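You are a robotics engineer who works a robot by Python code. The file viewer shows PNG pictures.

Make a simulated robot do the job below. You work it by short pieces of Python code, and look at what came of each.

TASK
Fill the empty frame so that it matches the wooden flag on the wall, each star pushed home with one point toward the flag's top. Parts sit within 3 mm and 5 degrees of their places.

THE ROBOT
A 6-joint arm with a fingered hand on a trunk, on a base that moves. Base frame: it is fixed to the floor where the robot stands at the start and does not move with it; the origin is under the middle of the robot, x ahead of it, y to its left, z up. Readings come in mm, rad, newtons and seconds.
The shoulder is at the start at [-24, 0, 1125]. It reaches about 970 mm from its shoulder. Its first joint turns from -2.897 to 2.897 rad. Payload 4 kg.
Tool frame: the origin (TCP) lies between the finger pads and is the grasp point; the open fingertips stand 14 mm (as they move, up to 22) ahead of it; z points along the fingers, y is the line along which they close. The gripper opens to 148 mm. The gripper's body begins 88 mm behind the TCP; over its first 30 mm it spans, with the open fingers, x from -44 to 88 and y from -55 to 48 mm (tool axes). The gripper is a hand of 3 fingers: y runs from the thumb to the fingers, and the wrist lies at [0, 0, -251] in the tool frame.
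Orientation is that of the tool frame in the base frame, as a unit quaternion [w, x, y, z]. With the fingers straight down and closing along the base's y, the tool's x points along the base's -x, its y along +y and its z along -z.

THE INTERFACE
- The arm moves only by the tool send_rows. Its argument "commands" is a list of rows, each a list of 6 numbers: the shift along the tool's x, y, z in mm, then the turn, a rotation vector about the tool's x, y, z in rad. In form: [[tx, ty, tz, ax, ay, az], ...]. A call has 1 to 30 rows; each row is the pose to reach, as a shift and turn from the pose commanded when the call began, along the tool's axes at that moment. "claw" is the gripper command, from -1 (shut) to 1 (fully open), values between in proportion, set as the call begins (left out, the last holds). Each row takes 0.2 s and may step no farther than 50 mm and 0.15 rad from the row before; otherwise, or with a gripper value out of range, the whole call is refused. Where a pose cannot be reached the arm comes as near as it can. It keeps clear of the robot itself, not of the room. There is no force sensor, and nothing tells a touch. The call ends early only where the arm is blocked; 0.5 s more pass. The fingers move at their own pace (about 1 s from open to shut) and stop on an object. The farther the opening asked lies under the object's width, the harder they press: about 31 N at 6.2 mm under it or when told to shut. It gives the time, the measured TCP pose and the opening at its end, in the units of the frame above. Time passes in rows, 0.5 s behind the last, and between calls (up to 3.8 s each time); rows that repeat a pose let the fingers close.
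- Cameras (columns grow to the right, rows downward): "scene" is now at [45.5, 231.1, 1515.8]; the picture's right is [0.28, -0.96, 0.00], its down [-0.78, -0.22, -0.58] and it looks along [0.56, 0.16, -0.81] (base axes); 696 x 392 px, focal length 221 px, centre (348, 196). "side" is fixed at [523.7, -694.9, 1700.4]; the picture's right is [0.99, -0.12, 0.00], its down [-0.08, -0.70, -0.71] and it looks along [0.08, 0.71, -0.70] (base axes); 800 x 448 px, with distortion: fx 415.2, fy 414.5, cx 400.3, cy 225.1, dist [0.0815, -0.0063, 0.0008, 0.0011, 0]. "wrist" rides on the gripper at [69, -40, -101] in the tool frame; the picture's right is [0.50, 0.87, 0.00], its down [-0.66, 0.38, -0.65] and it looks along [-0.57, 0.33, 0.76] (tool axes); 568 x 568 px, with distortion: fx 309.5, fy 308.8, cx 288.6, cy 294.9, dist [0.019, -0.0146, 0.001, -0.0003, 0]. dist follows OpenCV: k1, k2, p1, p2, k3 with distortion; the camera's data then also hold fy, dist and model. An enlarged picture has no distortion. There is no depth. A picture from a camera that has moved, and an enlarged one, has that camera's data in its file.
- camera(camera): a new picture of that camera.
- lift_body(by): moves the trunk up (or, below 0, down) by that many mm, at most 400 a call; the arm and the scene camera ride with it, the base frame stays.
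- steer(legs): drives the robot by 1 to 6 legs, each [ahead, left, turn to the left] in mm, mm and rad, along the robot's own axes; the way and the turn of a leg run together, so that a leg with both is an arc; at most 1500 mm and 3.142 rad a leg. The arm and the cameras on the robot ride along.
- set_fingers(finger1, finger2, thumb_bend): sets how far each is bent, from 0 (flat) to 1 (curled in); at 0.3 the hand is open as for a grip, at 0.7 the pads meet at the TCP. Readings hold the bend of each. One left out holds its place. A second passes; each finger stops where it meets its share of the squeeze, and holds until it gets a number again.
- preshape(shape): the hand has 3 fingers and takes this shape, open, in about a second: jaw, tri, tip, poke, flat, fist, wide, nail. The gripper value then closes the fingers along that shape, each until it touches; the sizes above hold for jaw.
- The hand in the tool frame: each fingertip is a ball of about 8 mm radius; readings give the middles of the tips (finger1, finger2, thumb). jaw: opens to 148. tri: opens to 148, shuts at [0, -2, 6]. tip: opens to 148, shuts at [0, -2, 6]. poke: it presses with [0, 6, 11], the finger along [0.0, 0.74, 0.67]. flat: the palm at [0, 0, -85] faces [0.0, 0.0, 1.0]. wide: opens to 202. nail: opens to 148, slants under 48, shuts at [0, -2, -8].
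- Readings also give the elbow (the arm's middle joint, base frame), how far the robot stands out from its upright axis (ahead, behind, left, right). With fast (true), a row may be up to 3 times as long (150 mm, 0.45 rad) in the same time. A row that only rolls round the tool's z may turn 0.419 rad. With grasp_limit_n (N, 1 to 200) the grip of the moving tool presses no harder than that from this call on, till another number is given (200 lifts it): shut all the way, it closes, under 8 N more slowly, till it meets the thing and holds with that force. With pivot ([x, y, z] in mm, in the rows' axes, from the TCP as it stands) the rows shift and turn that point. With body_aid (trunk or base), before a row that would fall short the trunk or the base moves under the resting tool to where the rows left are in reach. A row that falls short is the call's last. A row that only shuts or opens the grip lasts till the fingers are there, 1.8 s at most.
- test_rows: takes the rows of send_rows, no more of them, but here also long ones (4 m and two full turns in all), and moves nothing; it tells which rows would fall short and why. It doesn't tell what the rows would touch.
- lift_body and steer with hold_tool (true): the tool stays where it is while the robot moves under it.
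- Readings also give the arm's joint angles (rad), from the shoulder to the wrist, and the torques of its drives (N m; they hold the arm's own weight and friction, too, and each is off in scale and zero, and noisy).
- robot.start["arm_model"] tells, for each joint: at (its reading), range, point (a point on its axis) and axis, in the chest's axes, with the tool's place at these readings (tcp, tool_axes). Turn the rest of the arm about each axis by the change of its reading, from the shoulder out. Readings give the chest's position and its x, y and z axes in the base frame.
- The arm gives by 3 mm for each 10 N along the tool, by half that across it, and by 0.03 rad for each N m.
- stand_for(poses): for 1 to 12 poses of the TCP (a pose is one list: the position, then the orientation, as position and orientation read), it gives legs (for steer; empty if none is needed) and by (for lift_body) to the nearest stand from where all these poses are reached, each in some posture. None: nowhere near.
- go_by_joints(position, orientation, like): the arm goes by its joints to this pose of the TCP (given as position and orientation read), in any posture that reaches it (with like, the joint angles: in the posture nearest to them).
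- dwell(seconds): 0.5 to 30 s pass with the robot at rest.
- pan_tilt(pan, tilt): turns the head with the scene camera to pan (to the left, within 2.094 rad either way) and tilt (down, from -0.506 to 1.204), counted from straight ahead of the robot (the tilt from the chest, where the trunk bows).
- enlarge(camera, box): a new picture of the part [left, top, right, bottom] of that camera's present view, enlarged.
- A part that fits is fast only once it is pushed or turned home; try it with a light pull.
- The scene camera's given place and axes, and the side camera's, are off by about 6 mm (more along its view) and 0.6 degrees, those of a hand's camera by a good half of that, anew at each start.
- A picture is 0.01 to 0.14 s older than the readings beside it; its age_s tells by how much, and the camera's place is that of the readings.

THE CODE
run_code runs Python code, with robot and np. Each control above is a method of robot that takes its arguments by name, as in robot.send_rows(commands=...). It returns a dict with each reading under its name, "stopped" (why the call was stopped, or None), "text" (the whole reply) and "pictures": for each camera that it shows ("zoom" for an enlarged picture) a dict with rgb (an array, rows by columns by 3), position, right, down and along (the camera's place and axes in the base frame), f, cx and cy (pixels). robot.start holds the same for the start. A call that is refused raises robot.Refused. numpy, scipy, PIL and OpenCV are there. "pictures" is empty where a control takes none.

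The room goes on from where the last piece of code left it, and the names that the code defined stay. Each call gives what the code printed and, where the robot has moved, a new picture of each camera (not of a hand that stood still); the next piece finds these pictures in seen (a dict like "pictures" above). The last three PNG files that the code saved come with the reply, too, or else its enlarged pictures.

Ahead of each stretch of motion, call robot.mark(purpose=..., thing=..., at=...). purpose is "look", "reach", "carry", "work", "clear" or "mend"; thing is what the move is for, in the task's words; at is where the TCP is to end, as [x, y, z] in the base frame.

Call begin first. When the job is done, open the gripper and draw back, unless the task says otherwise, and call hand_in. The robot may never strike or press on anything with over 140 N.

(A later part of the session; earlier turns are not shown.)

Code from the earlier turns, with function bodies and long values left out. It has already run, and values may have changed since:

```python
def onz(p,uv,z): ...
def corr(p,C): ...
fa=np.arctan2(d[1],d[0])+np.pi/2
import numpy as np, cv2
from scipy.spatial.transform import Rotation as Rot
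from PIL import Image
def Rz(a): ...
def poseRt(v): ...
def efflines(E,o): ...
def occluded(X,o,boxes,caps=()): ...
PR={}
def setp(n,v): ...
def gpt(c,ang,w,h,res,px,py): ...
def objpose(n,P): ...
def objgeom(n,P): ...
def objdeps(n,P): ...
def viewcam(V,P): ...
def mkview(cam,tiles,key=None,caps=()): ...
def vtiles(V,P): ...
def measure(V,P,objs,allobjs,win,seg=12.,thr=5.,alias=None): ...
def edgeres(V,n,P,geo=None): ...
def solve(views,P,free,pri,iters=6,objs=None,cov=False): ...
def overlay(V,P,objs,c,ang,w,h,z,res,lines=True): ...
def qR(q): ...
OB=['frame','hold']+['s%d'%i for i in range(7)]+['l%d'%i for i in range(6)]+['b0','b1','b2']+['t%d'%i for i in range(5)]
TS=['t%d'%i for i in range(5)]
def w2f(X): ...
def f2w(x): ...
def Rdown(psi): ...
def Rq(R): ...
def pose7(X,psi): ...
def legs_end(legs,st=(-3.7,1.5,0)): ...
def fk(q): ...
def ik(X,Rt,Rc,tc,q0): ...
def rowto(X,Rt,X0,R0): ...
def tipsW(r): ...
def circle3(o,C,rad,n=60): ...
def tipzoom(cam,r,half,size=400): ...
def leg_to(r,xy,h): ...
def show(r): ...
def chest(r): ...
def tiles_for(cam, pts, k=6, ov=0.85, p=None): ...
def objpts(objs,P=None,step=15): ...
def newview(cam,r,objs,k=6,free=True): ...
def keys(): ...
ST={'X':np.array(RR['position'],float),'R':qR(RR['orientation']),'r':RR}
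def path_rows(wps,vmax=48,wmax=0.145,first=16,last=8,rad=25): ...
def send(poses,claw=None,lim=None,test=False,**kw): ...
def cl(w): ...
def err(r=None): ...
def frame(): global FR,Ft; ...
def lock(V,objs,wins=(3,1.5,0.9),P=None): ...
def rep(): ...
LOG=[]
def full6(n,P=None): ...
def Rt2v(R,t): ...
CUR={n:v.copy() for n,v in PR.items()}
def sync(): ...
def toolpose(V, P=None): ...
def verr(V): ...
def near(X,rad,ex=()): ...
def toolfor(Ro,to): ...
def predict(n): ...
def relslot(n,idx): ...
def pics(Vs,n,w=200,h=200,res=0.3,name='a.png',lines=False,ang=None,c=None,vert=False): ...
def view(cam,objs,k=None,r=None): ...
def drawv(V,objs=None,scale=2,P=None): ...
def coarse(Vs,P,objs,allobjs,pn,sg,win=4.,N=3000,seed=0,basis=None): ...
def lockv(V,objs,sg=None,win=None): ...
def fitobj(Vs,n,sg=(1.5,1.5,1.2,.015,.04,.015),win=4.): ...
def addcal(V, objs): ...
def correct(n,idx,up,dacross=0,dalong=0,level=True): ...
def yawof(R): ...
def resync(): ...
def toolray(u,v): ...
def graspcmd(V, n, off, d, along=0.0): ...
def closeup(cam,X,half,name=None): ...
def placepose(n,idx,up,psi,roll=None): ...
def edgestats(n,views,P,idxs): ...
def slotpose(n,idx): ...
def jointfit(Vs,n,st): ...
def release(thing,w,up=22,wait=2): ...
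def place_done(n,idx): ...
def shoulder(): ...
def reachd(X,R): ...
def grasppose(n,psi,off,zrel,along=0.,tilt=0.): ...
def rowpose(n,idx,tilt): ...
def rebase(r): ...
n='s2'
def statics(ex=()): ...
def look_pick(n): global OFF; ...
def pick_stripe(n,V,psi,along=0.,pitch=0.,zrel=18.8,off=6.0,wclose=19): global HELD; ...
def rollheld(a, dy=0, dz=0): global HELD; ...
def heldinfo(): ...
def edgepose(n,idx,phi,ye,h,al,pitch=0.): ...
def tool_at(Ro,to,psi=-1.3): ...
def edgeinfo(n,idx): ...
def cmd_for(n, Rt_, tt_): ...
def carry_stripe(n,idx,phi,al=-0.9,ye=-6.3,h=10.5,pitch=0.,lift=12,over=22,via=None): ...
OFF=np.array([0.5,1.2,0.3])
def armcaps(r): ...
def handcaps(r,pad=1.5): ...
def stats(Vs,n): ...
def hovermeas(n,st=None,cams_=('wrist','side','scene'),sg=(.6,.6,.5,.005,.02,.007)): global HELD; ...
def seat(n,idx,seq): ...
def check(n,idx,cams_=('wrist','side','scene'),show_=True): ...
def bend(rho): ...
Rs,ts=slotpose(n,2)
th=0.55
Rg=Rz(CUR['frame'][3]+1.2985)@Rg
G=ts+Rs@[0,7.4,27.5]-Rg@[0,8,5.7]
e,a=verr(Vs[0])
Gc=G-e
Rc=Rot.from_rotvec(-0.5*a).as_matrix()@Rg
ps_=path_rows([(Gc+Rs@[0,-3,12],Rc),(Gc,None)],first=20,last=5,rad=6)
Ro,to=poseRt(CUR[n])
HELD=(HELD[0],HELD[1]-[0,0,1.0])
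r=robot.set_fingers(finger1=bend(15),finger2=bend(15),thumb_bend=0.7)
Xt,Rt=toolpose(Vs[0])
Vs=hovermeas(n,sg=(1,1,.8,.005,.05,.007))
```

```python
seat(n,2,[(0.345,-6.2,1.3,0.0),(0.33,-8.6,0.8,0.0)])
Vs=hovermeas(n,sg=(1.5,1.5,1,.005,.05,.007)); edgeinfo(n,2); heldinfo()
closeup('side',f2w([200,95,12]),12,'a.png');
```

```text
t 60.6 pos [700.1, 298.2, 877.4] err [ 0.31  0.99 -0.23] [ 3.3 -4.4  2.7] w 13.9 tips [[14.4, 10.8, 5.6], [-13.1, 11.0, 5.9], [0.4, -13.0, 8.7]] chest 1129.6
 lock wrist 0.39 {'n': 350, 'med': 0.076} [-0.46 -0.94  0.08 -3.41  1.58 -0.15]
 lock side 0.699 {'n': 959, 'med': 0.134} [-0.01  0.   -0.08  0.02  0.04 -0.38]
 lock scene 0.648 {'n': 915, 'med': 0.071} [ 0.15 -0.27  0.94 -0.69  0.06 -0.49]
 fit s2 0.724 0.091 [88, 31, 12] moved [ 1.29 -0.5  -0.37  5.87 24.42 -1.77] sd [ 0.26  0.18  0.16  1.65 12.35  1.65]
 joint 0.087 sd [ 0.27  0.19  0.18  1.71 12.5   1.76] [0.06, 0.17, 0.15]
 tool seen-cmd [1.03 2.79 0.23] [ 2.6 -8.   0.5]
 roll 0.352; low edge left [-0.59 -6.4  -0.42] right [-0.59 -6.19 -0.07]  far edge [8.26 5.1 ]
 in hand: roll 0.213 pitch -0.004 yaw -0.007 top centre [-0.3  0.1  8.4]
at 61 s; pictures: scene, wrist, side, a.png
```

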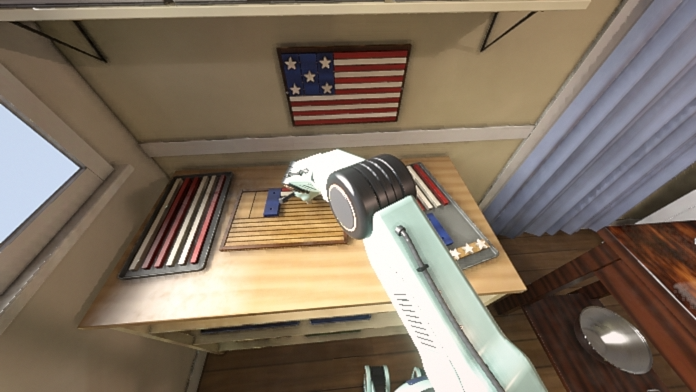

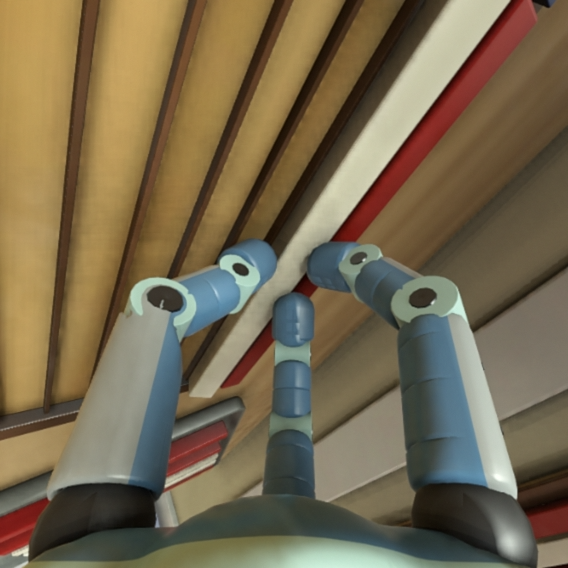

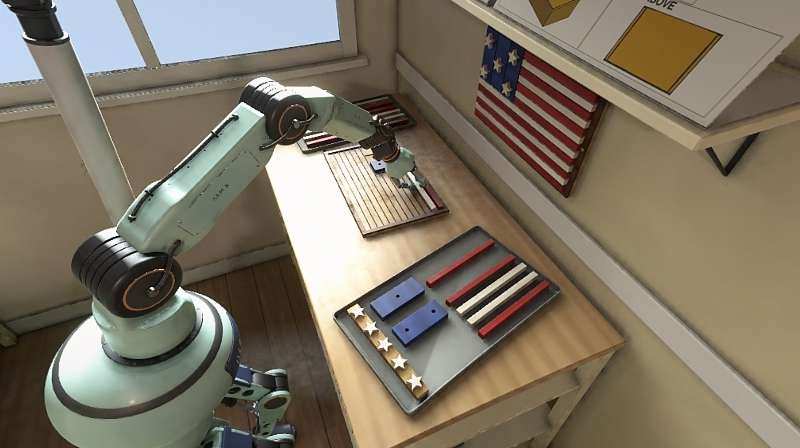

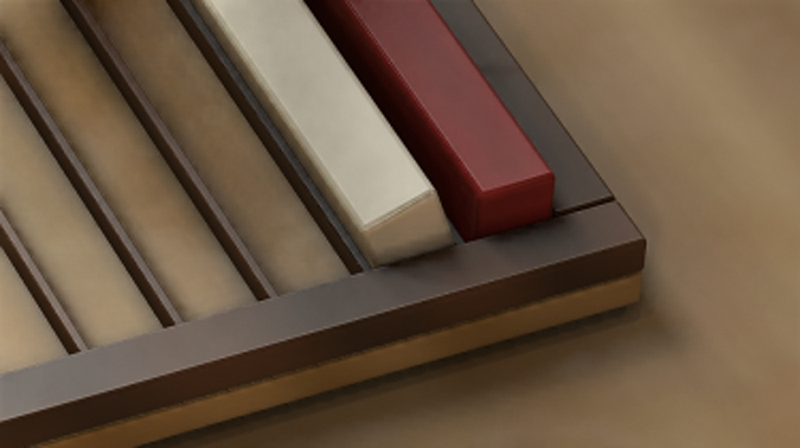

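```python
seat(n,2,[(0.27,-7.5,0.0,-0.1),(0.17,-8.2,0.0,0.0)])
Vs=hovermeas(n,sg=(1.2,1.2,.8,.005,.05,.007)); edgeinfo(n,2); heldinfo()
closeup('side',f2w([200,95,12]),12,'a.png');
```

```text
t 61.5 pos [703.5, 297.3, 878.3] err [ 0.69 -0.1  -0.08] [ 1.6 -4.9  3. ] w 14.2 tips [[14.6, 12.0, 5.7], [-14.0, 12.3, 6.2], [0.4, -13.0, 8.7]] chest 1129.5
 lock wrist 0.433 {'n': 391, 'med': 0.056} [-0.8   0.29  0.07 -1.35  1.96 -0.77]
 lock side 0.7 {'n': 1002, 'med': 0.139} [-0.   -0.01 -0.01  0.02  0.01 -0.28]
 lock scene 0.633 {'n': 967, 'med': 0.073} [ 0.01 -0.3   0.84 -0.61  0.32 -0.52]
 fit s2 0.609 0.08 [88, 31, 13] moved [-0.18  2.11  0.5  -0.34 37.17  2.25] sd [ 0.29  0.19  0.23  1.83 12.85  2.24]
 joint 0.086 sd [ 0.3   0.21  0.25  1.87 13.    2.32] [0.02, 0.2, 0.32]
 tool seen-cmd [ 1.77  0.81 -0.13] [-0.3 -6.1  2.3]
 roll 0.205; low edge left [ 0.19 -7.95  0.24] right [ 0.19 -7.39  0.13]  far edge [7.5  3.33]
 in hand: roll 0.176 pitch -0.006 yaw -0.007 top centre [ 1.6 -0.   7.9]
at 61 s; pictures: scene, wrist, side, a.png
```

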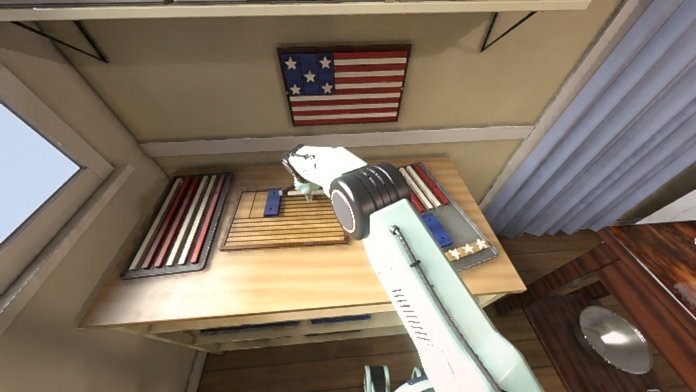

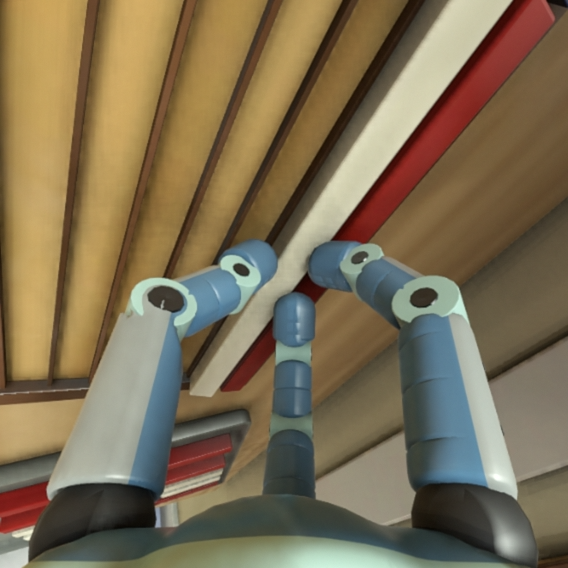

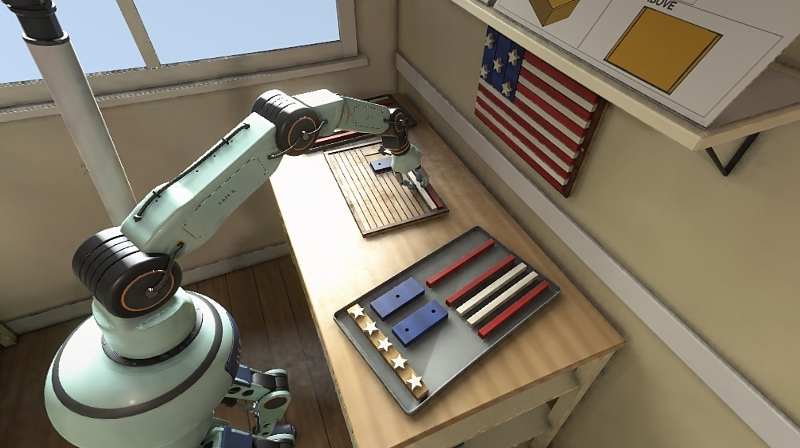

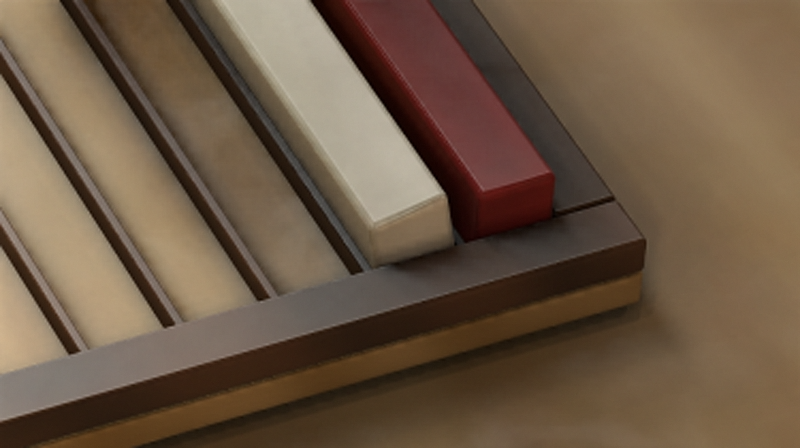

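```python
def release2(thing,w,dy=1.5,up=20):
    X0=ST['X'].copy(); R0_=ST['R'].copy(); Rs=poseRt(CUR['frame'])[0]
    robot.mark(purpose='clear',thing=thing,at=(X0+[0,0,up]).tolist())
    r=send([(X0+Rs@[0,dy*.6,0.2],R0_),(X0+Rs@[0,dy,1.2],R0_),(X0+Rs@[0,dy-1,7],R0_),(X0+Rs@[0,-3,up],R0_)],claw=cl(w)); err()
release2('white stripe',38)
Vs=check(n,2); closeup('side',f2w([200,95,12]),12,'a.png');
```

```text
t 63.6 pos [699.1, 297.7, 897.9] err [-0.82  1.11 -0.48] [ 1.3 -2.2  3.1] w 37.8 tips [[23.0, 13.9, 6.5], [-24.2, 13.7, 5.7], [0.4, -27.0, 5.8]] chest 1129.5
 lock wrist 0.565 {'n': 541, 'med': 0.052} [-0.41 -0.89 -0.26 -0.49 -0.25 -0.06]
 lock side 0.69 {'n': 1047, 'med': 0.137} [-0.01  0.   -0.02  0.03  0.02 -0.26]
 lock scene 0.616 {'n': 1004, 'med': 0.073} [ 0.01 -0.29  0.69 -0.72  0.37 -0.58]
 fit s2 0.611 0.06 [91, 38, 22] moved [ 0.03  0.01  0.07  1.25 22.44  0.1 ] sd [ 0.22  0.15  0.21  1.66 11.03  2.07]
 in slot axes: along,across,up [-0.01  0.03  0.07] roll,pitch,yaw mrad [22.4  0.1  1.2]
at 64 s; pictures: scene, wrist, side, b.png, a.png
```

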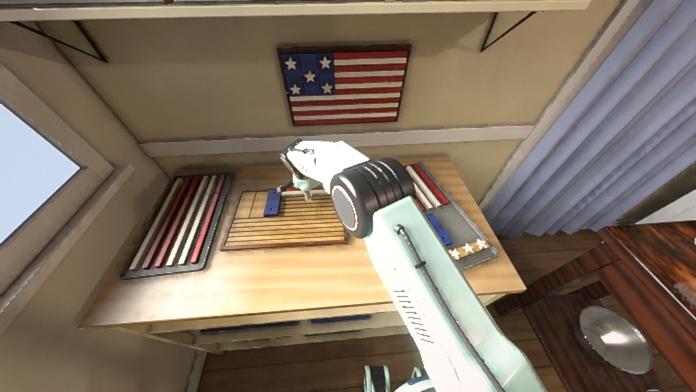

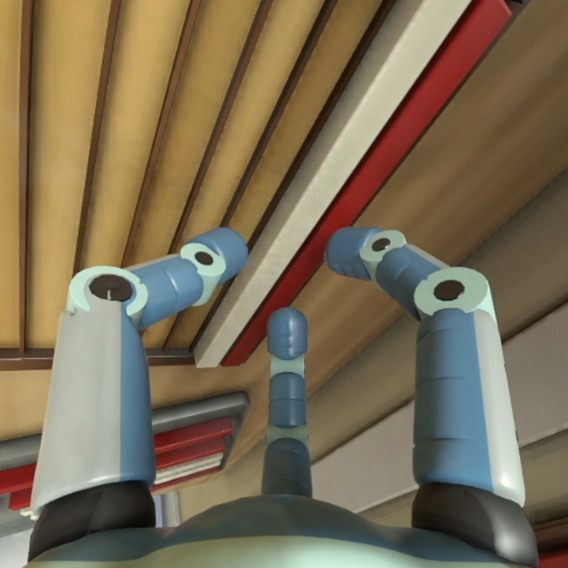

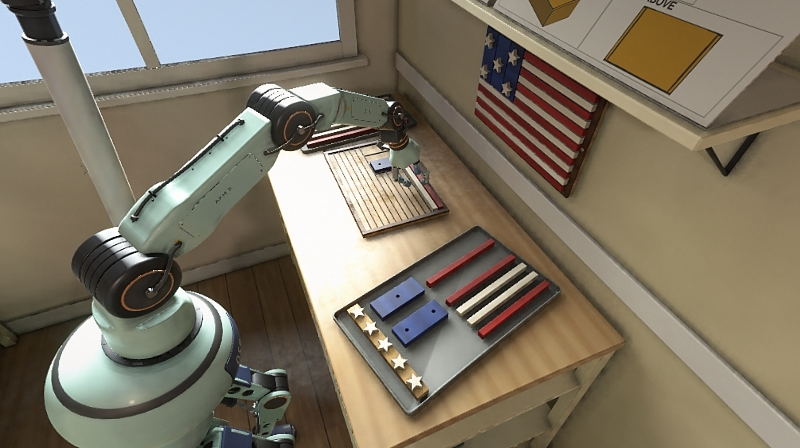

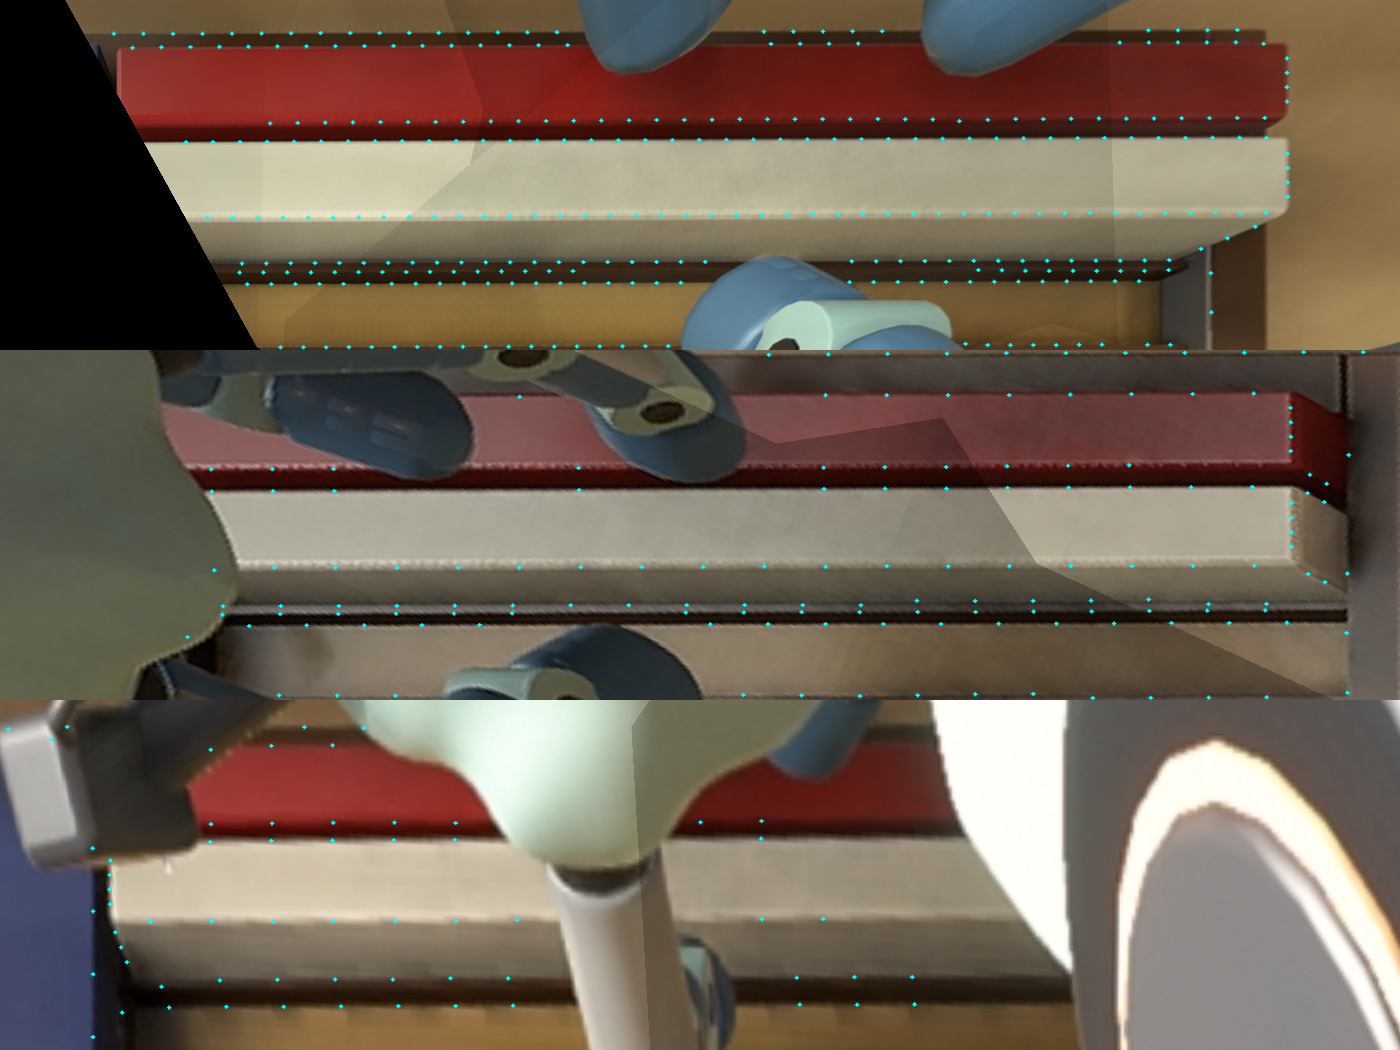

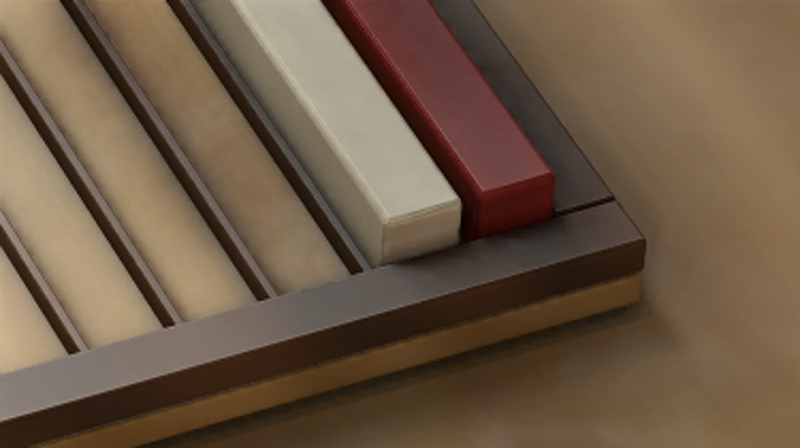

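```python
place_done('s2',2)
TAU=0.14
def stripegrasp(n,psi,along=0.,top=(-5.6,2.7),tau=TAU,pitch=0.):
    Rb,tb=objpose(n,CUR); a=np.arctan2(Rb[1,0],Rb[0,0])
    if np.cos(a-psi)<0: a+=np.pi
    Rg=Rdown(a)@Rot.from_rotvec([0,pitch,0]).as_matrix()@Rot.from_rotvec([-tau,0,0]).as_matrix()
    return tb+Rb@[along,0,18]-Rg@[0,top[0],top[1]],Rg
def goto_pick(n,psi,thing,w=29,along=0.,pitch=0.,h=16,via=None,rise=14):
    G,Rg=stripegrasp(n,psi,along,pitch=pitch); H=G-OFF+[0,0,h]; X0=ST['X'].copy(); d=(H-X0)*[1,1,0]; d/=np.linalg.norm(d)
    robot.mark(purpose='reach',thing=thing,at=(G-OFF).tolist())
    ps_=path_rows([(X0+d*25+[0,0,rise],None)]+(via or [])+[(H-d*12+[0,0,24],Rg),(H,None)],first=24,last=7,rad=20)
    t=send(ps_,test=True).split('\n')[0]; print(len(ps_),t,round(reachd(H,Rg)))
    if t.startswith('every'): send(ps_,claw=cl(w)); err(); return True
def look_pick(n):
    global OFF
    st=statics([n]); V=view('wrist',st+[n]); lockv(V,st,sg=[2,2,1.5,.003,.003,.003],win=5)
    mu=CUR[n].copy(); coarse([V],CUR,[n],OB,n,[1.5,1.5,.008],4.); measure(V,CUR,st+[n],OB,0.55)
    tray=[m for m in st+[n] if m[0] in 'sl' and m in V['M'] and len(CUR[m])==3]
    pri={m:(CUR[m].copy(),[.7,.7,.005]) for m in tray}; pri[V['key']]=(np.zeros(6),[1.5,1.5,1.2,.003,.003,.003])
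    solve([V],CUR,tray+[V['key']],pri,4); print(' part moved',((CUR[n]-mu)*[1,1,1e3]).round(2))
    V['verr']=verr(V); LOG.append(V); OFF=V['verr'][0]; return V
def descend(n,V,psi,along=0.,pitch=0.):
    global HELD
    G,Rg=stripegrasp(n,psi,along,pitch=pitch); e,a=V['verr']
    Gc=G-e; Rc=Rot.from_rotvec(-0.6*a).as_matrix()@Rg
    send(path_rows([(Gc+[0,0,8],Rc),(Gc,None)],first=10,last=5,rad=3)); err()
    V=look_pick(n); Xt,Rt=toolpose(V); Ro,to=objpose(n,CUR); HELD=(Rt.T@Ro,Rt.T@(to-Xt)); heldinfo(); return V
n='s3'; OFF=np.array([0.,1.2,0.])
if goto_pick(n,-2.6,'red stripe'):
    V=look_pick(n); V=descend(n,V,-2.6)
```

```text
13 every row is in reach 686
t 66.5 pos [817.5, -79.3, 881.5] err [-0.88 -0.09 -1.07] [ 2.   2.5 -1.9] w 30.1 tips [[19.3, 10.5, 5.9], [-18.4, 10.2, 6.3], [-0.2, -23.0, 5.3]] chest 1129.5
 lock wrist 0.57 {'n': 402, 'med': 0.084} [-1.41  0.07  0.03 -0.11  0.63  0.41]
 part moved [ 0.52  0.1  -0.15]
 tool seen-cmd [-1.33  1.56 -0.07] [ 1.7  2.6 -2.4]
t 67.4 pos [819.1, -79.8, 866.4] err [-1.13 -0.33 -0.24] [ 3.6  2.2 -3. ] w 30.3 tips [[19.3, 10.5, 5.9], [-18.4, 10.2, 6.3], [-0.2, -23.0, 5.3]] chest 1129.5
 lock wrist 0.597 {'n': 385, 'med': 0.08} [-0.85 -0.29  0.67  1.73  0.82  1.31]
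 part moved [ 0.63  1.72 -2.18]
 tool seen-cmd [-1.09  1.68  0.1 ] [ 1.9  2.8 -3.7]
 in hand: roll 0.139 pitch -0.001 yaw -0.000 top centre [ 1.2 -6.8  2.7]
at 68 s; pictures: scene, wrist, side, 830_zoom.png, 831_zoom.png, 832_zoom.png
```

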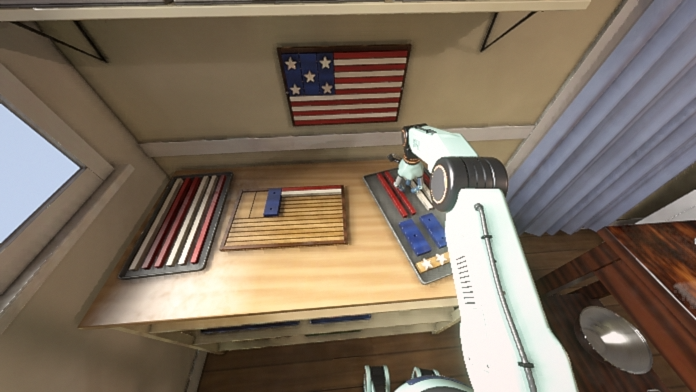

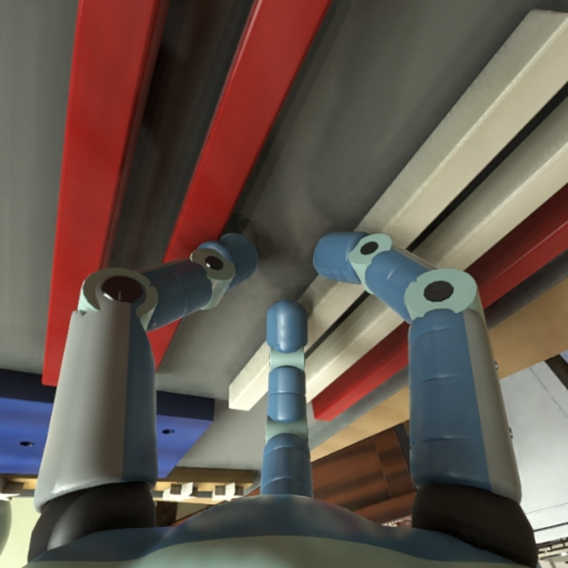

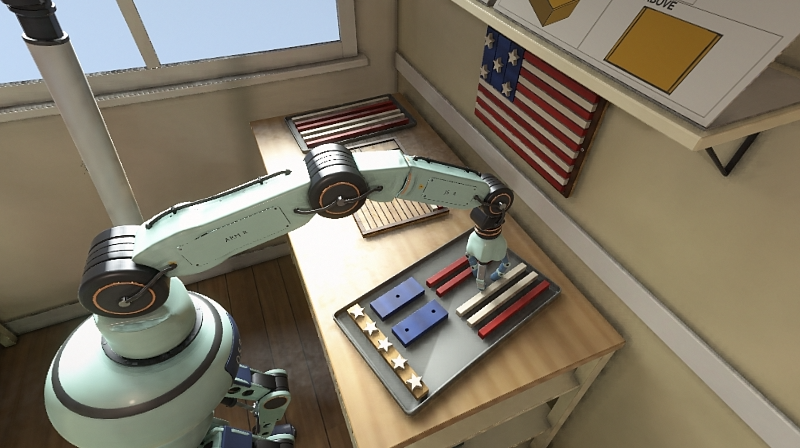

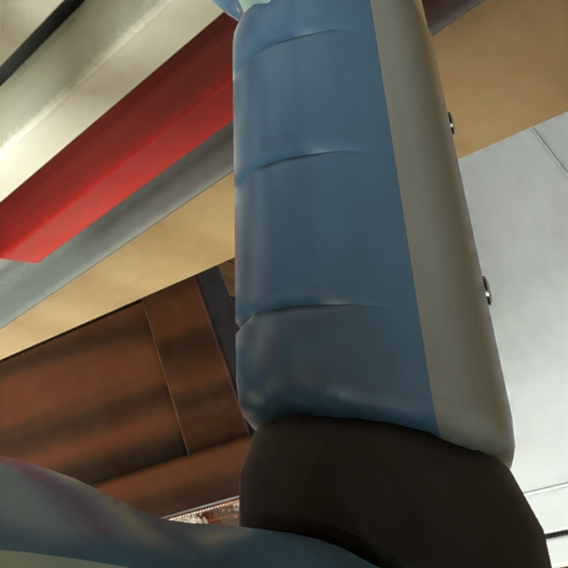

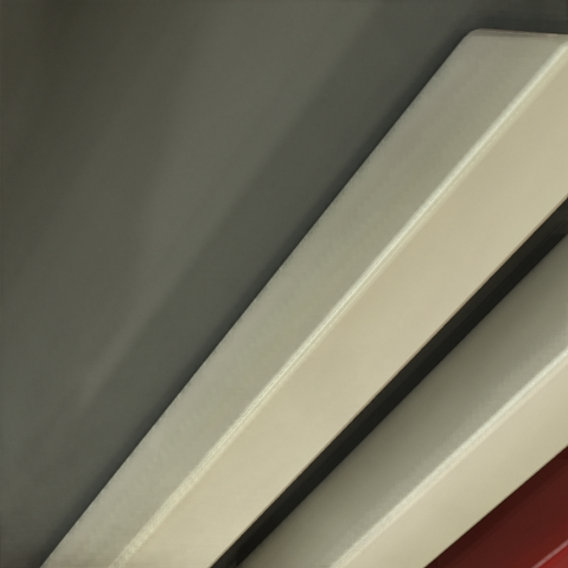

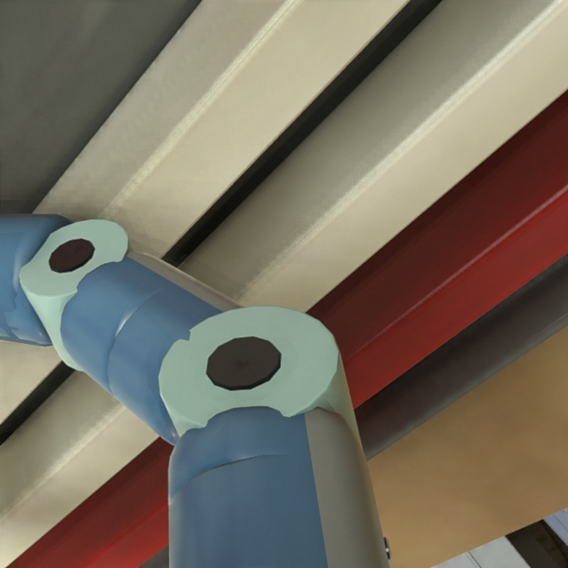

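```python
Image.fromarray(np.hstack([drawv(LOG[-2],scale=2)[::2,::2],drawv(LOG[-1],scale=2)[::2,::2]])).save('a.png')
closeup('side',tipsW(ST['r']).mean(0),40,'b.png'); closeup('scene',tipsW(ST['r']).mean(0),30,'c.png')
print(CUR['s3'],PR['s3'],PR['s2'],CUR['s1'],PR['s1'])
```

```text
[816.826 -71.784   0.548] [815.677 -73.601   0.55 ] [796.319 -43.136   0.55 ] [778.008 -12.125   0.548] [778.015 -12.112   0.55 ]
at 68 s; pictures: a.png, b.png, c.png
```

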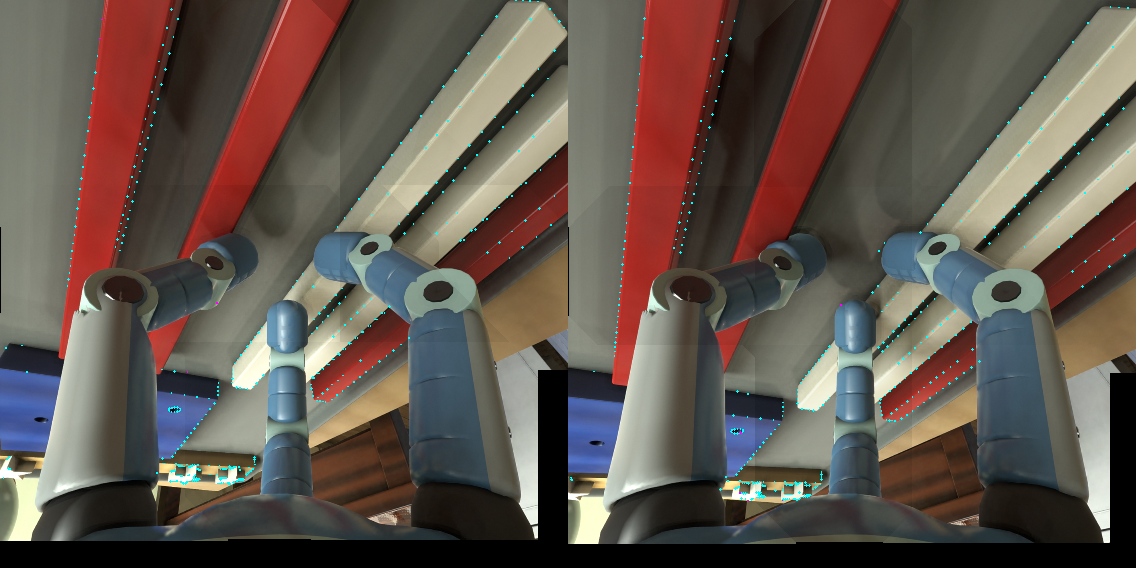

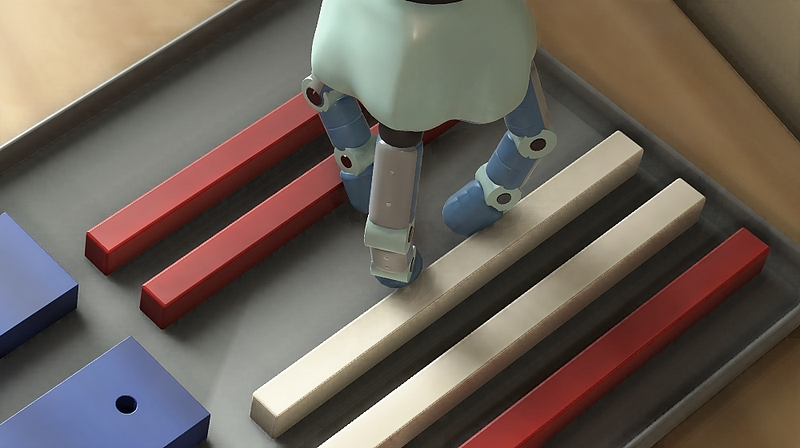

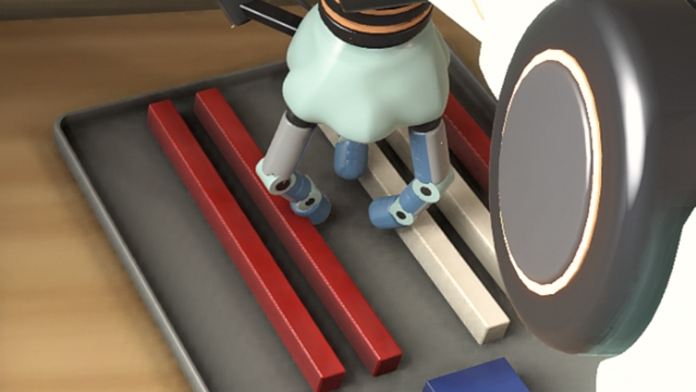

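```python
pz=corr(closeup('side',tipsW(ST['r']).mean(0),40),PR['c_side']); pc_=corr(closeup('scene',tipsW(ST['r']).mean(0),30),PR['c_scene'])
A=onz(pz,(150,294),863); A2=onz(pc_,(388,355),863); B=onz(pc_,(207,92),863); print(A,A2,B)
d=B-A2; CUR['s3']=np.r_[((A2+B)/2)[:2],np.arctan2(d[1],d[0])]; print(CUR['s3'])
allv=[view(c,OB) for c in ('side','scene')]+[view('wrist',statics())]
ref=['frame','hold','s5','s6','b0','b1']+TS
for V in allv: lockv(V,ref)
def survey(Vs,names):
    for m in names:
        mu=CUR[m].copy(); sg={3:[1.5,1.5,.008],4:[1,1,.3,.02],6:[.6,.6,.5,.003,.02,.003]}[len(mu)] if m!='frame' else [.5,.5,.2,.002]
        sc=coarse(Vs,CUR,[m],OB,m,sg,4.)
        for V in Vs: measure(V,CUR,[m],OB,0.7)
        if not any(m in V['M'] for V in Vs): print(m,'not seen'); CUR[m]=mu; continue
        inf=solve(Vs,CUR,[m],{m:(mu,np.array(sg))},4,objs=[m]); print(m,'score',sc,inf,'moved',(CUR[m]-mu).round(3))
survey(allv,['s3','s1','s4','s5','s6','b0','b1','l0','l5']); print(CUR['s3'],PR['s2'])
Image.fromarray(overlay(allv[1],CUR,OB,[640,150],fa,1100,520,865,0.7,False)).save('a.png')
```

```text
[ 695.554 -104.603  863.   ] [ 697.583 -102.95   863.   ] [894.946  19.965 863.   ]
[796.264 -41.492   0.557]
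 lock side 0.668 {'n': 858, 'med': 0.119} [-0.04 -0.16 -0.05 -0.11  0.04  0.11]
 lock scene 0.664 {'n': 1314, 'med': 0.083} [-0.13 -0.38  0.39 -0.78  0.68 -0.16]
 lock wrist 0.601 {'n': 224, 'med': 0.077} [-0.68 -0.31  0.56  1.8   0.53  1.65]
s3 score 0.509 {'n': 171, 'med': 0.168} moved [ 0.632 -1.092  0.005]
s1 score 0.569 {'n': 203, 'med': 0.122} moved [0.007 0.069 0.001]
s4 score 0.589 {'n': 197, 'med': 0.11} moved [-0.248 -0.187  0.001]
s5 score 0.614 {'n': 162, 'med': 0.123} moved [-0.234 -0.062  0.002]
s6 score 0.544 {'n': 129, 'med': 0.101} moved [-0.181  0.02   0.002]
b0 score 0.648 {'n': 132, 'med': 0.102} moved [-0.011  0.022 -0.   ]
b1 score 0.703 {'n': 164, 'med': 0.094} moved [-0.005 -0.02  -0.001]
l0 score 0.603 {'n': 180, 'med': 0.155} moved [ 0.055 -0.727 -0.002]
l5 score 0.566 {'n': 220, 'med': 0.232} moved [ 0.159 -0.388 -0.001]
[796.897 -42.584   0.562] [796.319 -43.136   0.55 ]
at 68 s; pictures: a.png
```

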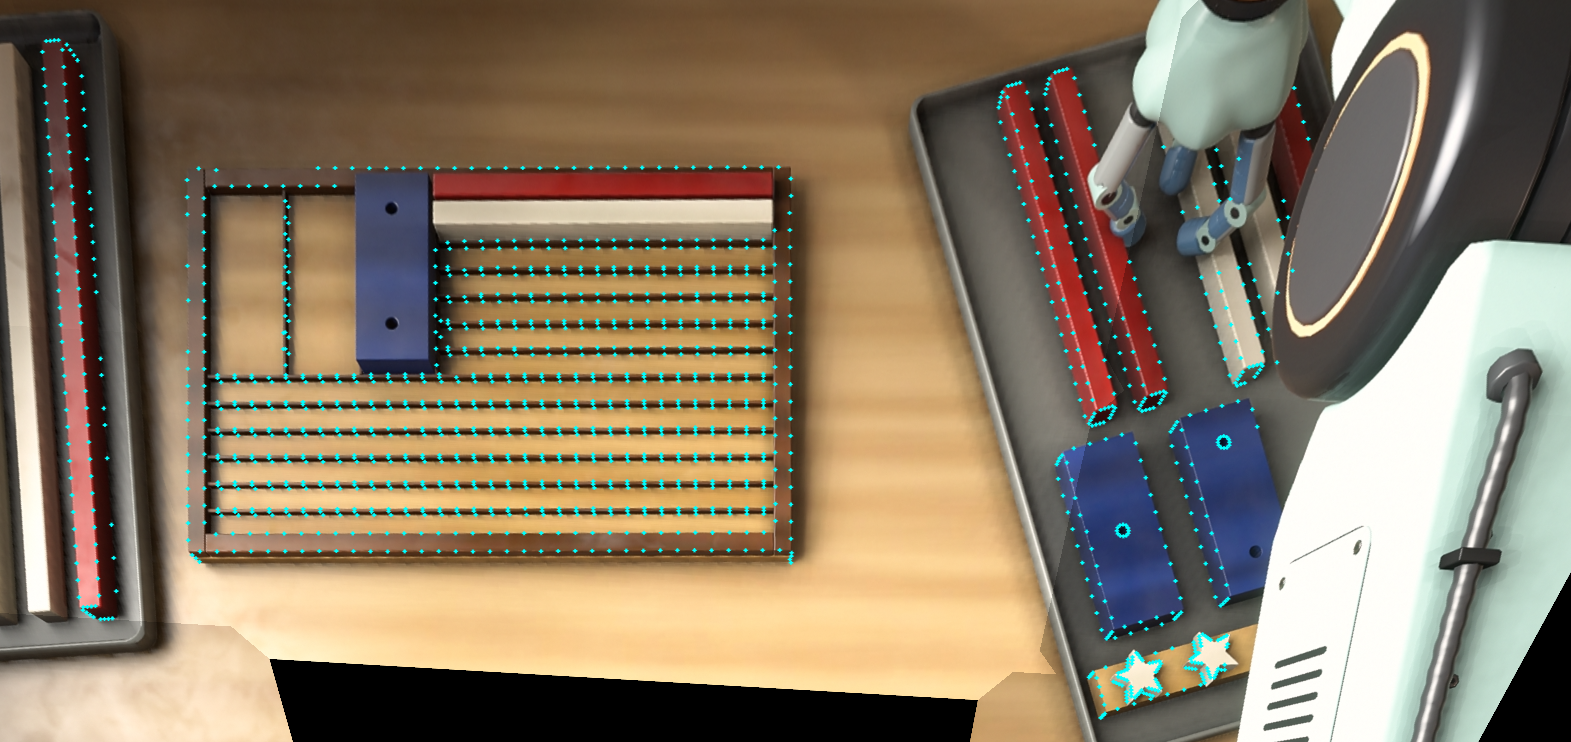

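```python
stats(allv,'s3'); stats(allv,'s1')
def look_pick(n):
    global OFF
    st=statics([n]); V=view('wrist',st+[n]); lockv(V,st,sg=[2,2,1.5,.003,.003,.003],win=5)
    mu=CUR[n].copy(); sc=coarse([V],CUR,[n],OB,n,[1.5,1.5,.008],4.); measure(V,CUR,st+[n],OB,0.55)
    if sc is None or sc<0.3 or len(V['M'].get(n,[]))<40: CUR[n]=mu; raise Exception('part %s not where expected (%s)'%(n,sc))
    tray=[m for m in st+[n] if m[0] in 'sl' and m in V['M'] and len(CUR[m])==3]
    pri={m:(CUR[m].copy(),[.7,.7,.005]) for m in tray}; pri[V['key']]=(np.zeros(6),[1.5,1.5,1.2,.003,.003,.003])
    solve([V],CUR,tray+[V['key']],pri,4); print(' part score',sc,'moved',((CUR[n]-mu)*[1,1,1e3]).round(2))
    V['verr']=verr(V); LOG.append(V); OFF=V['verr'][0]; return V
n='s1'; G,Rg=stripegrasp(n,-2.6); H=G-OFF+[0,0,22]
robot.mark(purpose='mend',thing='red stripe',at=(G-OFF).tolist())
r=send(path_rows([(ST['X']+[0,0,28],None),(H+[0,0,6],Rg),(H,None)],first=14,last=7,rad=10)); err()
robot.mark(purpose='reach',thing='red stripe',at=(G-OFF).tolist())
V=look_pick(n); V=descend(n,V,-2.6); Image.fromarray(drawv(V)).save('a.png')
```

```text
side {'0c': (8, -0.47), '2s': (9, -0.27), '3c': (4, -0.54), '4s': (10, 0.34), '7s': (4, 0.24), '11s': (4, -0.1)}
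  scene {'0s': (13, -0.17), '1s': (4, -0.14), '2c': (5, 0.81), '3c': (4, 0.43), '6s': (19, -0.07), '7s': (4, -0.11), '8s': (4, -0.12), '10s': (4, -0.16), '11c': (4, -0.61)}
  wrist {'0s': (34, 0.1), '2c': (18, 0.4), '6s': (19, 0.09)}
  side {'0c': (10, -0.57), '2s': (11, -0.1), '3c': (4, -0.56), '4s': (11, 0.16), '7s': (4, 0.23), '8c': (1, 0.43), '11s': (4, -0.06)}
  scene {'0s': (19, 0.01), '1s': (4, -0.14), '2c': (19, -0.46), '3c': (4, 0.42), '6s': (19, -0.0), '7s': (4, -0.09), '8s': (4, -0.01), '10s': (4, 0.02), '11c': (4, 0.34)}
  wrist {'0c': (19, -0.05), '2s': (37, 0.09), '4s': (21, 0.15)}
t 69.1 pos [782.1, -18.0, 886.7] err [ 0.3   0.14 -1.76] [-1.8  1.4 -0.7] w 28.1 tips [[19.3, 10.5, 5.9], [-18.4, 10.2, 6.3], [-0.7, -23.0, 6.0]] chest 1129.5
 lock wrist 0.554 {'n': 367, 'med': 0.089} [-1.51  1.13 -1.13 -0.02 -0.41  1.22]
 part score 0.602 moved [-0.18  0.04  0.5 ]
 tool seen-cmd [-0.9   1.33 -0.21] [ 0.  -0.8  0.3]
t 70.1 pos [780.5, -15.1, 866.7] err [-0.93  2.66 -0.07] [-1.8  0.9 -1. ] w 28.1 tips [[19.3, 10.5, 5.9], [-18.4, 10.2, 6.3], [-0.7, -23.0, 6.0]] chest 1129.5
 lock wrist 0.542 {'n': 321, 'med': 0.091} [-0.39 -0.54 -0.07 -0.37 -0.04  0.89]
 part score 0.607 moved [ 0.03  0.05 -0.82]
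 tool seen-cmd [-0.9   2.06 -0.02] [ 0.5 -1.2  0.5]
 in hand: roll 0.140 pitch 0.001 yaw 0.001 top centre [-0.3 -5.   3. ]
at 70 s; pictures: scene, wrist, side, a.png
```

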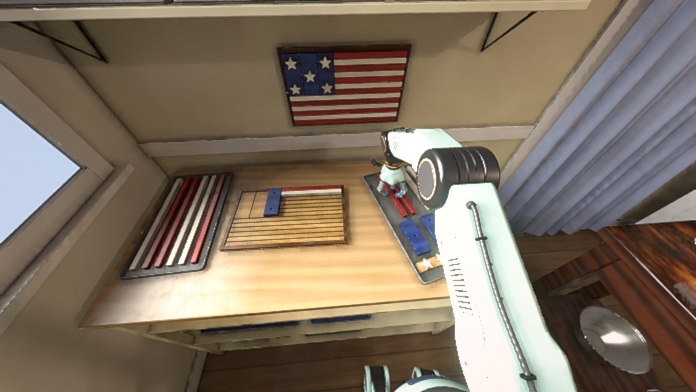

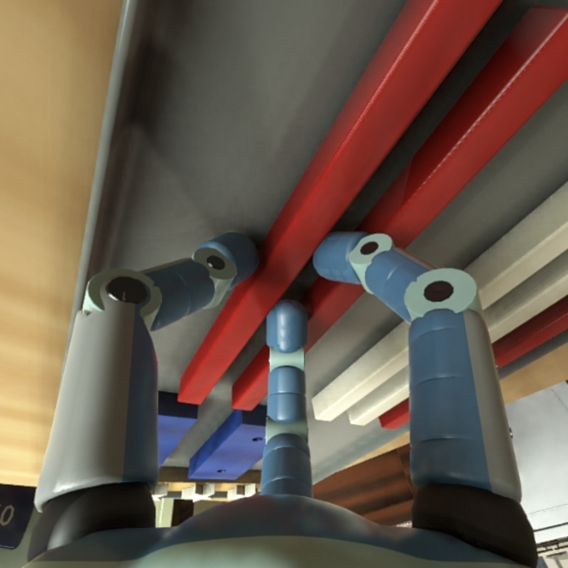

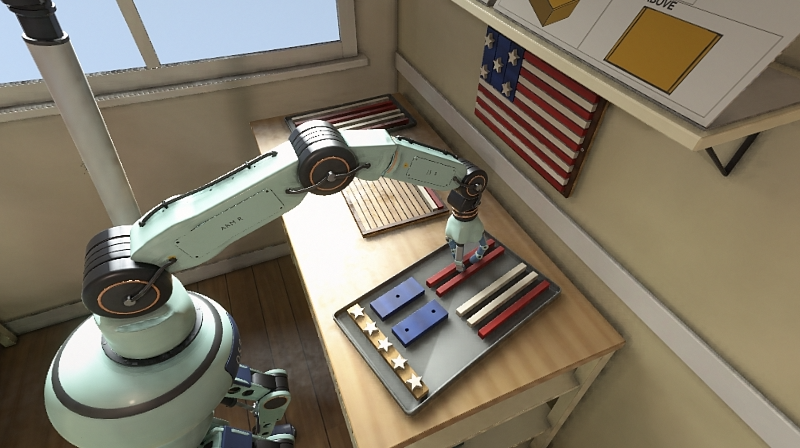

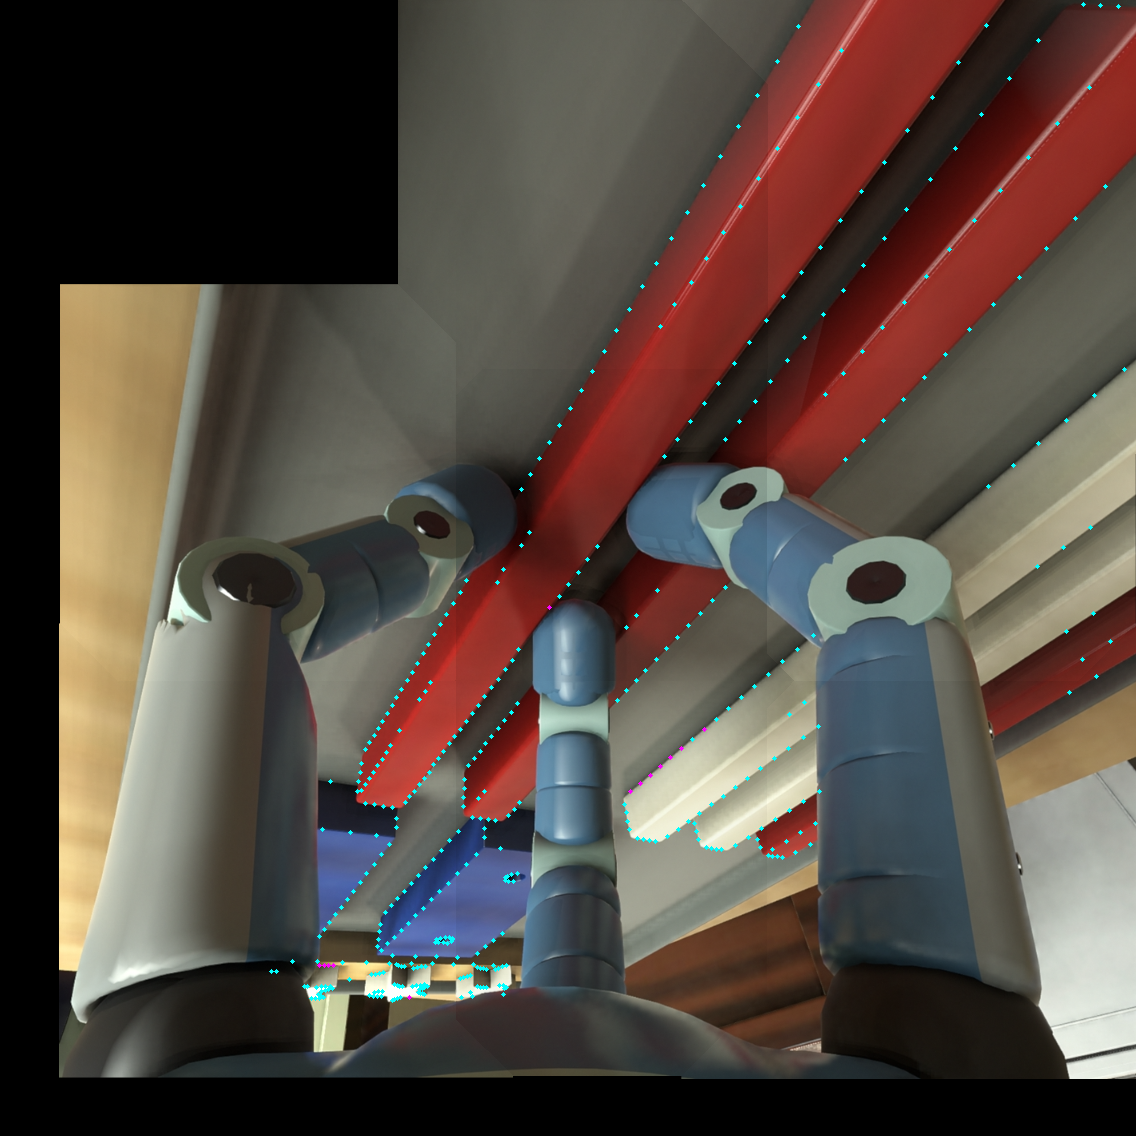

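```python
lib2=open('lib2.py').read().replace("(1.6 if f1[idx[j]]&f2[idx[j]] and E[idx[j],12]>0.5 else 1)","(2.6 if f1[idx[j]]&f2[idx[j]] and E[idx[j],12]>0.5 else 1)")
open('lib2.py','w').write(lib2); exec(lib2)
def close_lift(n,idx,thing,up=28):
    r=send([(ST['X'],ST['R'])]*3,claw=cl(19),lim=10); err(); CUR[n]=full6(n,CUR)
    robot.mark(purpose='carry',thing=thing,at=(slotpose(n,idx)[1]+[0,0,22]).tolist())
    X0=ST['X'].copy(); r=send([(X0+[0,0,6],ST['R']),(X0+[0,0,16],ST['R']),(X0+[0,0,up],ST['R'])]); err()
    Vs=hovermeas(n,statics([n]),sg=(1,1.3,1.2,.012,.07,.015)); heldinfo(); return Vs
Vs=close_lift(n,3,'red stripe'); stats(Vs,n); closeup('scene',tipsW(ST['r']).mean(0),24,'c.png');
```

```text
t 71.2 pos [780.6, -15.2, 866.4] err [-0.83  2.56 -0.37] [-1.8  0.9 -1. ] w 22.0 tips [[9.5, 8.0, 3.0], [-9.4, 8.6, 3.4], [0.2, -18.0, 5.3]] chest 1129.5
t 72.3 pos [780.2, -17.3, 894.7] err [-1.23  0.46 -0.07] [ 0.7 -0.5 -0.9] w 21.0 tips [[9.1, 8.0, 2.5], [-7.5, 8.7, 3.0], [-0.7, -18.6, 6.0]] chest 1129.5
 lock wrist 0.533 {'n': 306, 'med': 0.066} [-1.32  0.71 -1.2   0.78  0.63  0.75]
 lock side 0.7 {'n': 1378, 'med': 0.127} [-0.1  -0.14 -0.25 -0.07  0.1  -0.11]
 lock scene 0.661 {'n': 1427, 'med': 0.087} [-0.32 -0.16  0.36 -0.57  0.91 -0.22]
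 fit s1 0.517 0.135 [140, 46, 58] moved [   2.04   -2.59    2.6     6.49 -205.67  -16.7 ] sd [0.08 0.08 0.09 0.57 6.93 0.97]
 joint 0.102 sd [0.08 0.09 0.1  0.58 6.97 1.  ] [0.11, 0.16, 0.17]
 tool seen-cmd [-1.66  1.68  0.28] [ 1.8 -1.9  0.3]
 in hand: roll -0.066 pitch -0.016 yaw -0.005 top centre [-0.2 -5.1  0.7]
  wrist {'0s': (46, -0.07), '2c': (45, 0.29), '3s': (4, -0.05), '6s': (40, -0.05), '11s': (4, 0.07)}
  side {'0c': (6, -0.4), '1s': (4, -0.22), '2s': (11, -0.17), '3c': (4, -0.47), '4s': (9, -0.08), '7s': (4, 0.05), '9s': (4, -0.02), '11s': (4, -0.02)}
  scene {'0s': (11, 0.13), '1s': (4, 0.22), '2c': (13, 0.08), '3c': (4, 0.52), '6s': (10, -0.17), '7s': (4, -0.23), '8s': (4, 0.09), '10s': (4, -0.12), '11c': (4, -0.14)}
at 72 s; pictures: scene, wrist, side, c.png
```

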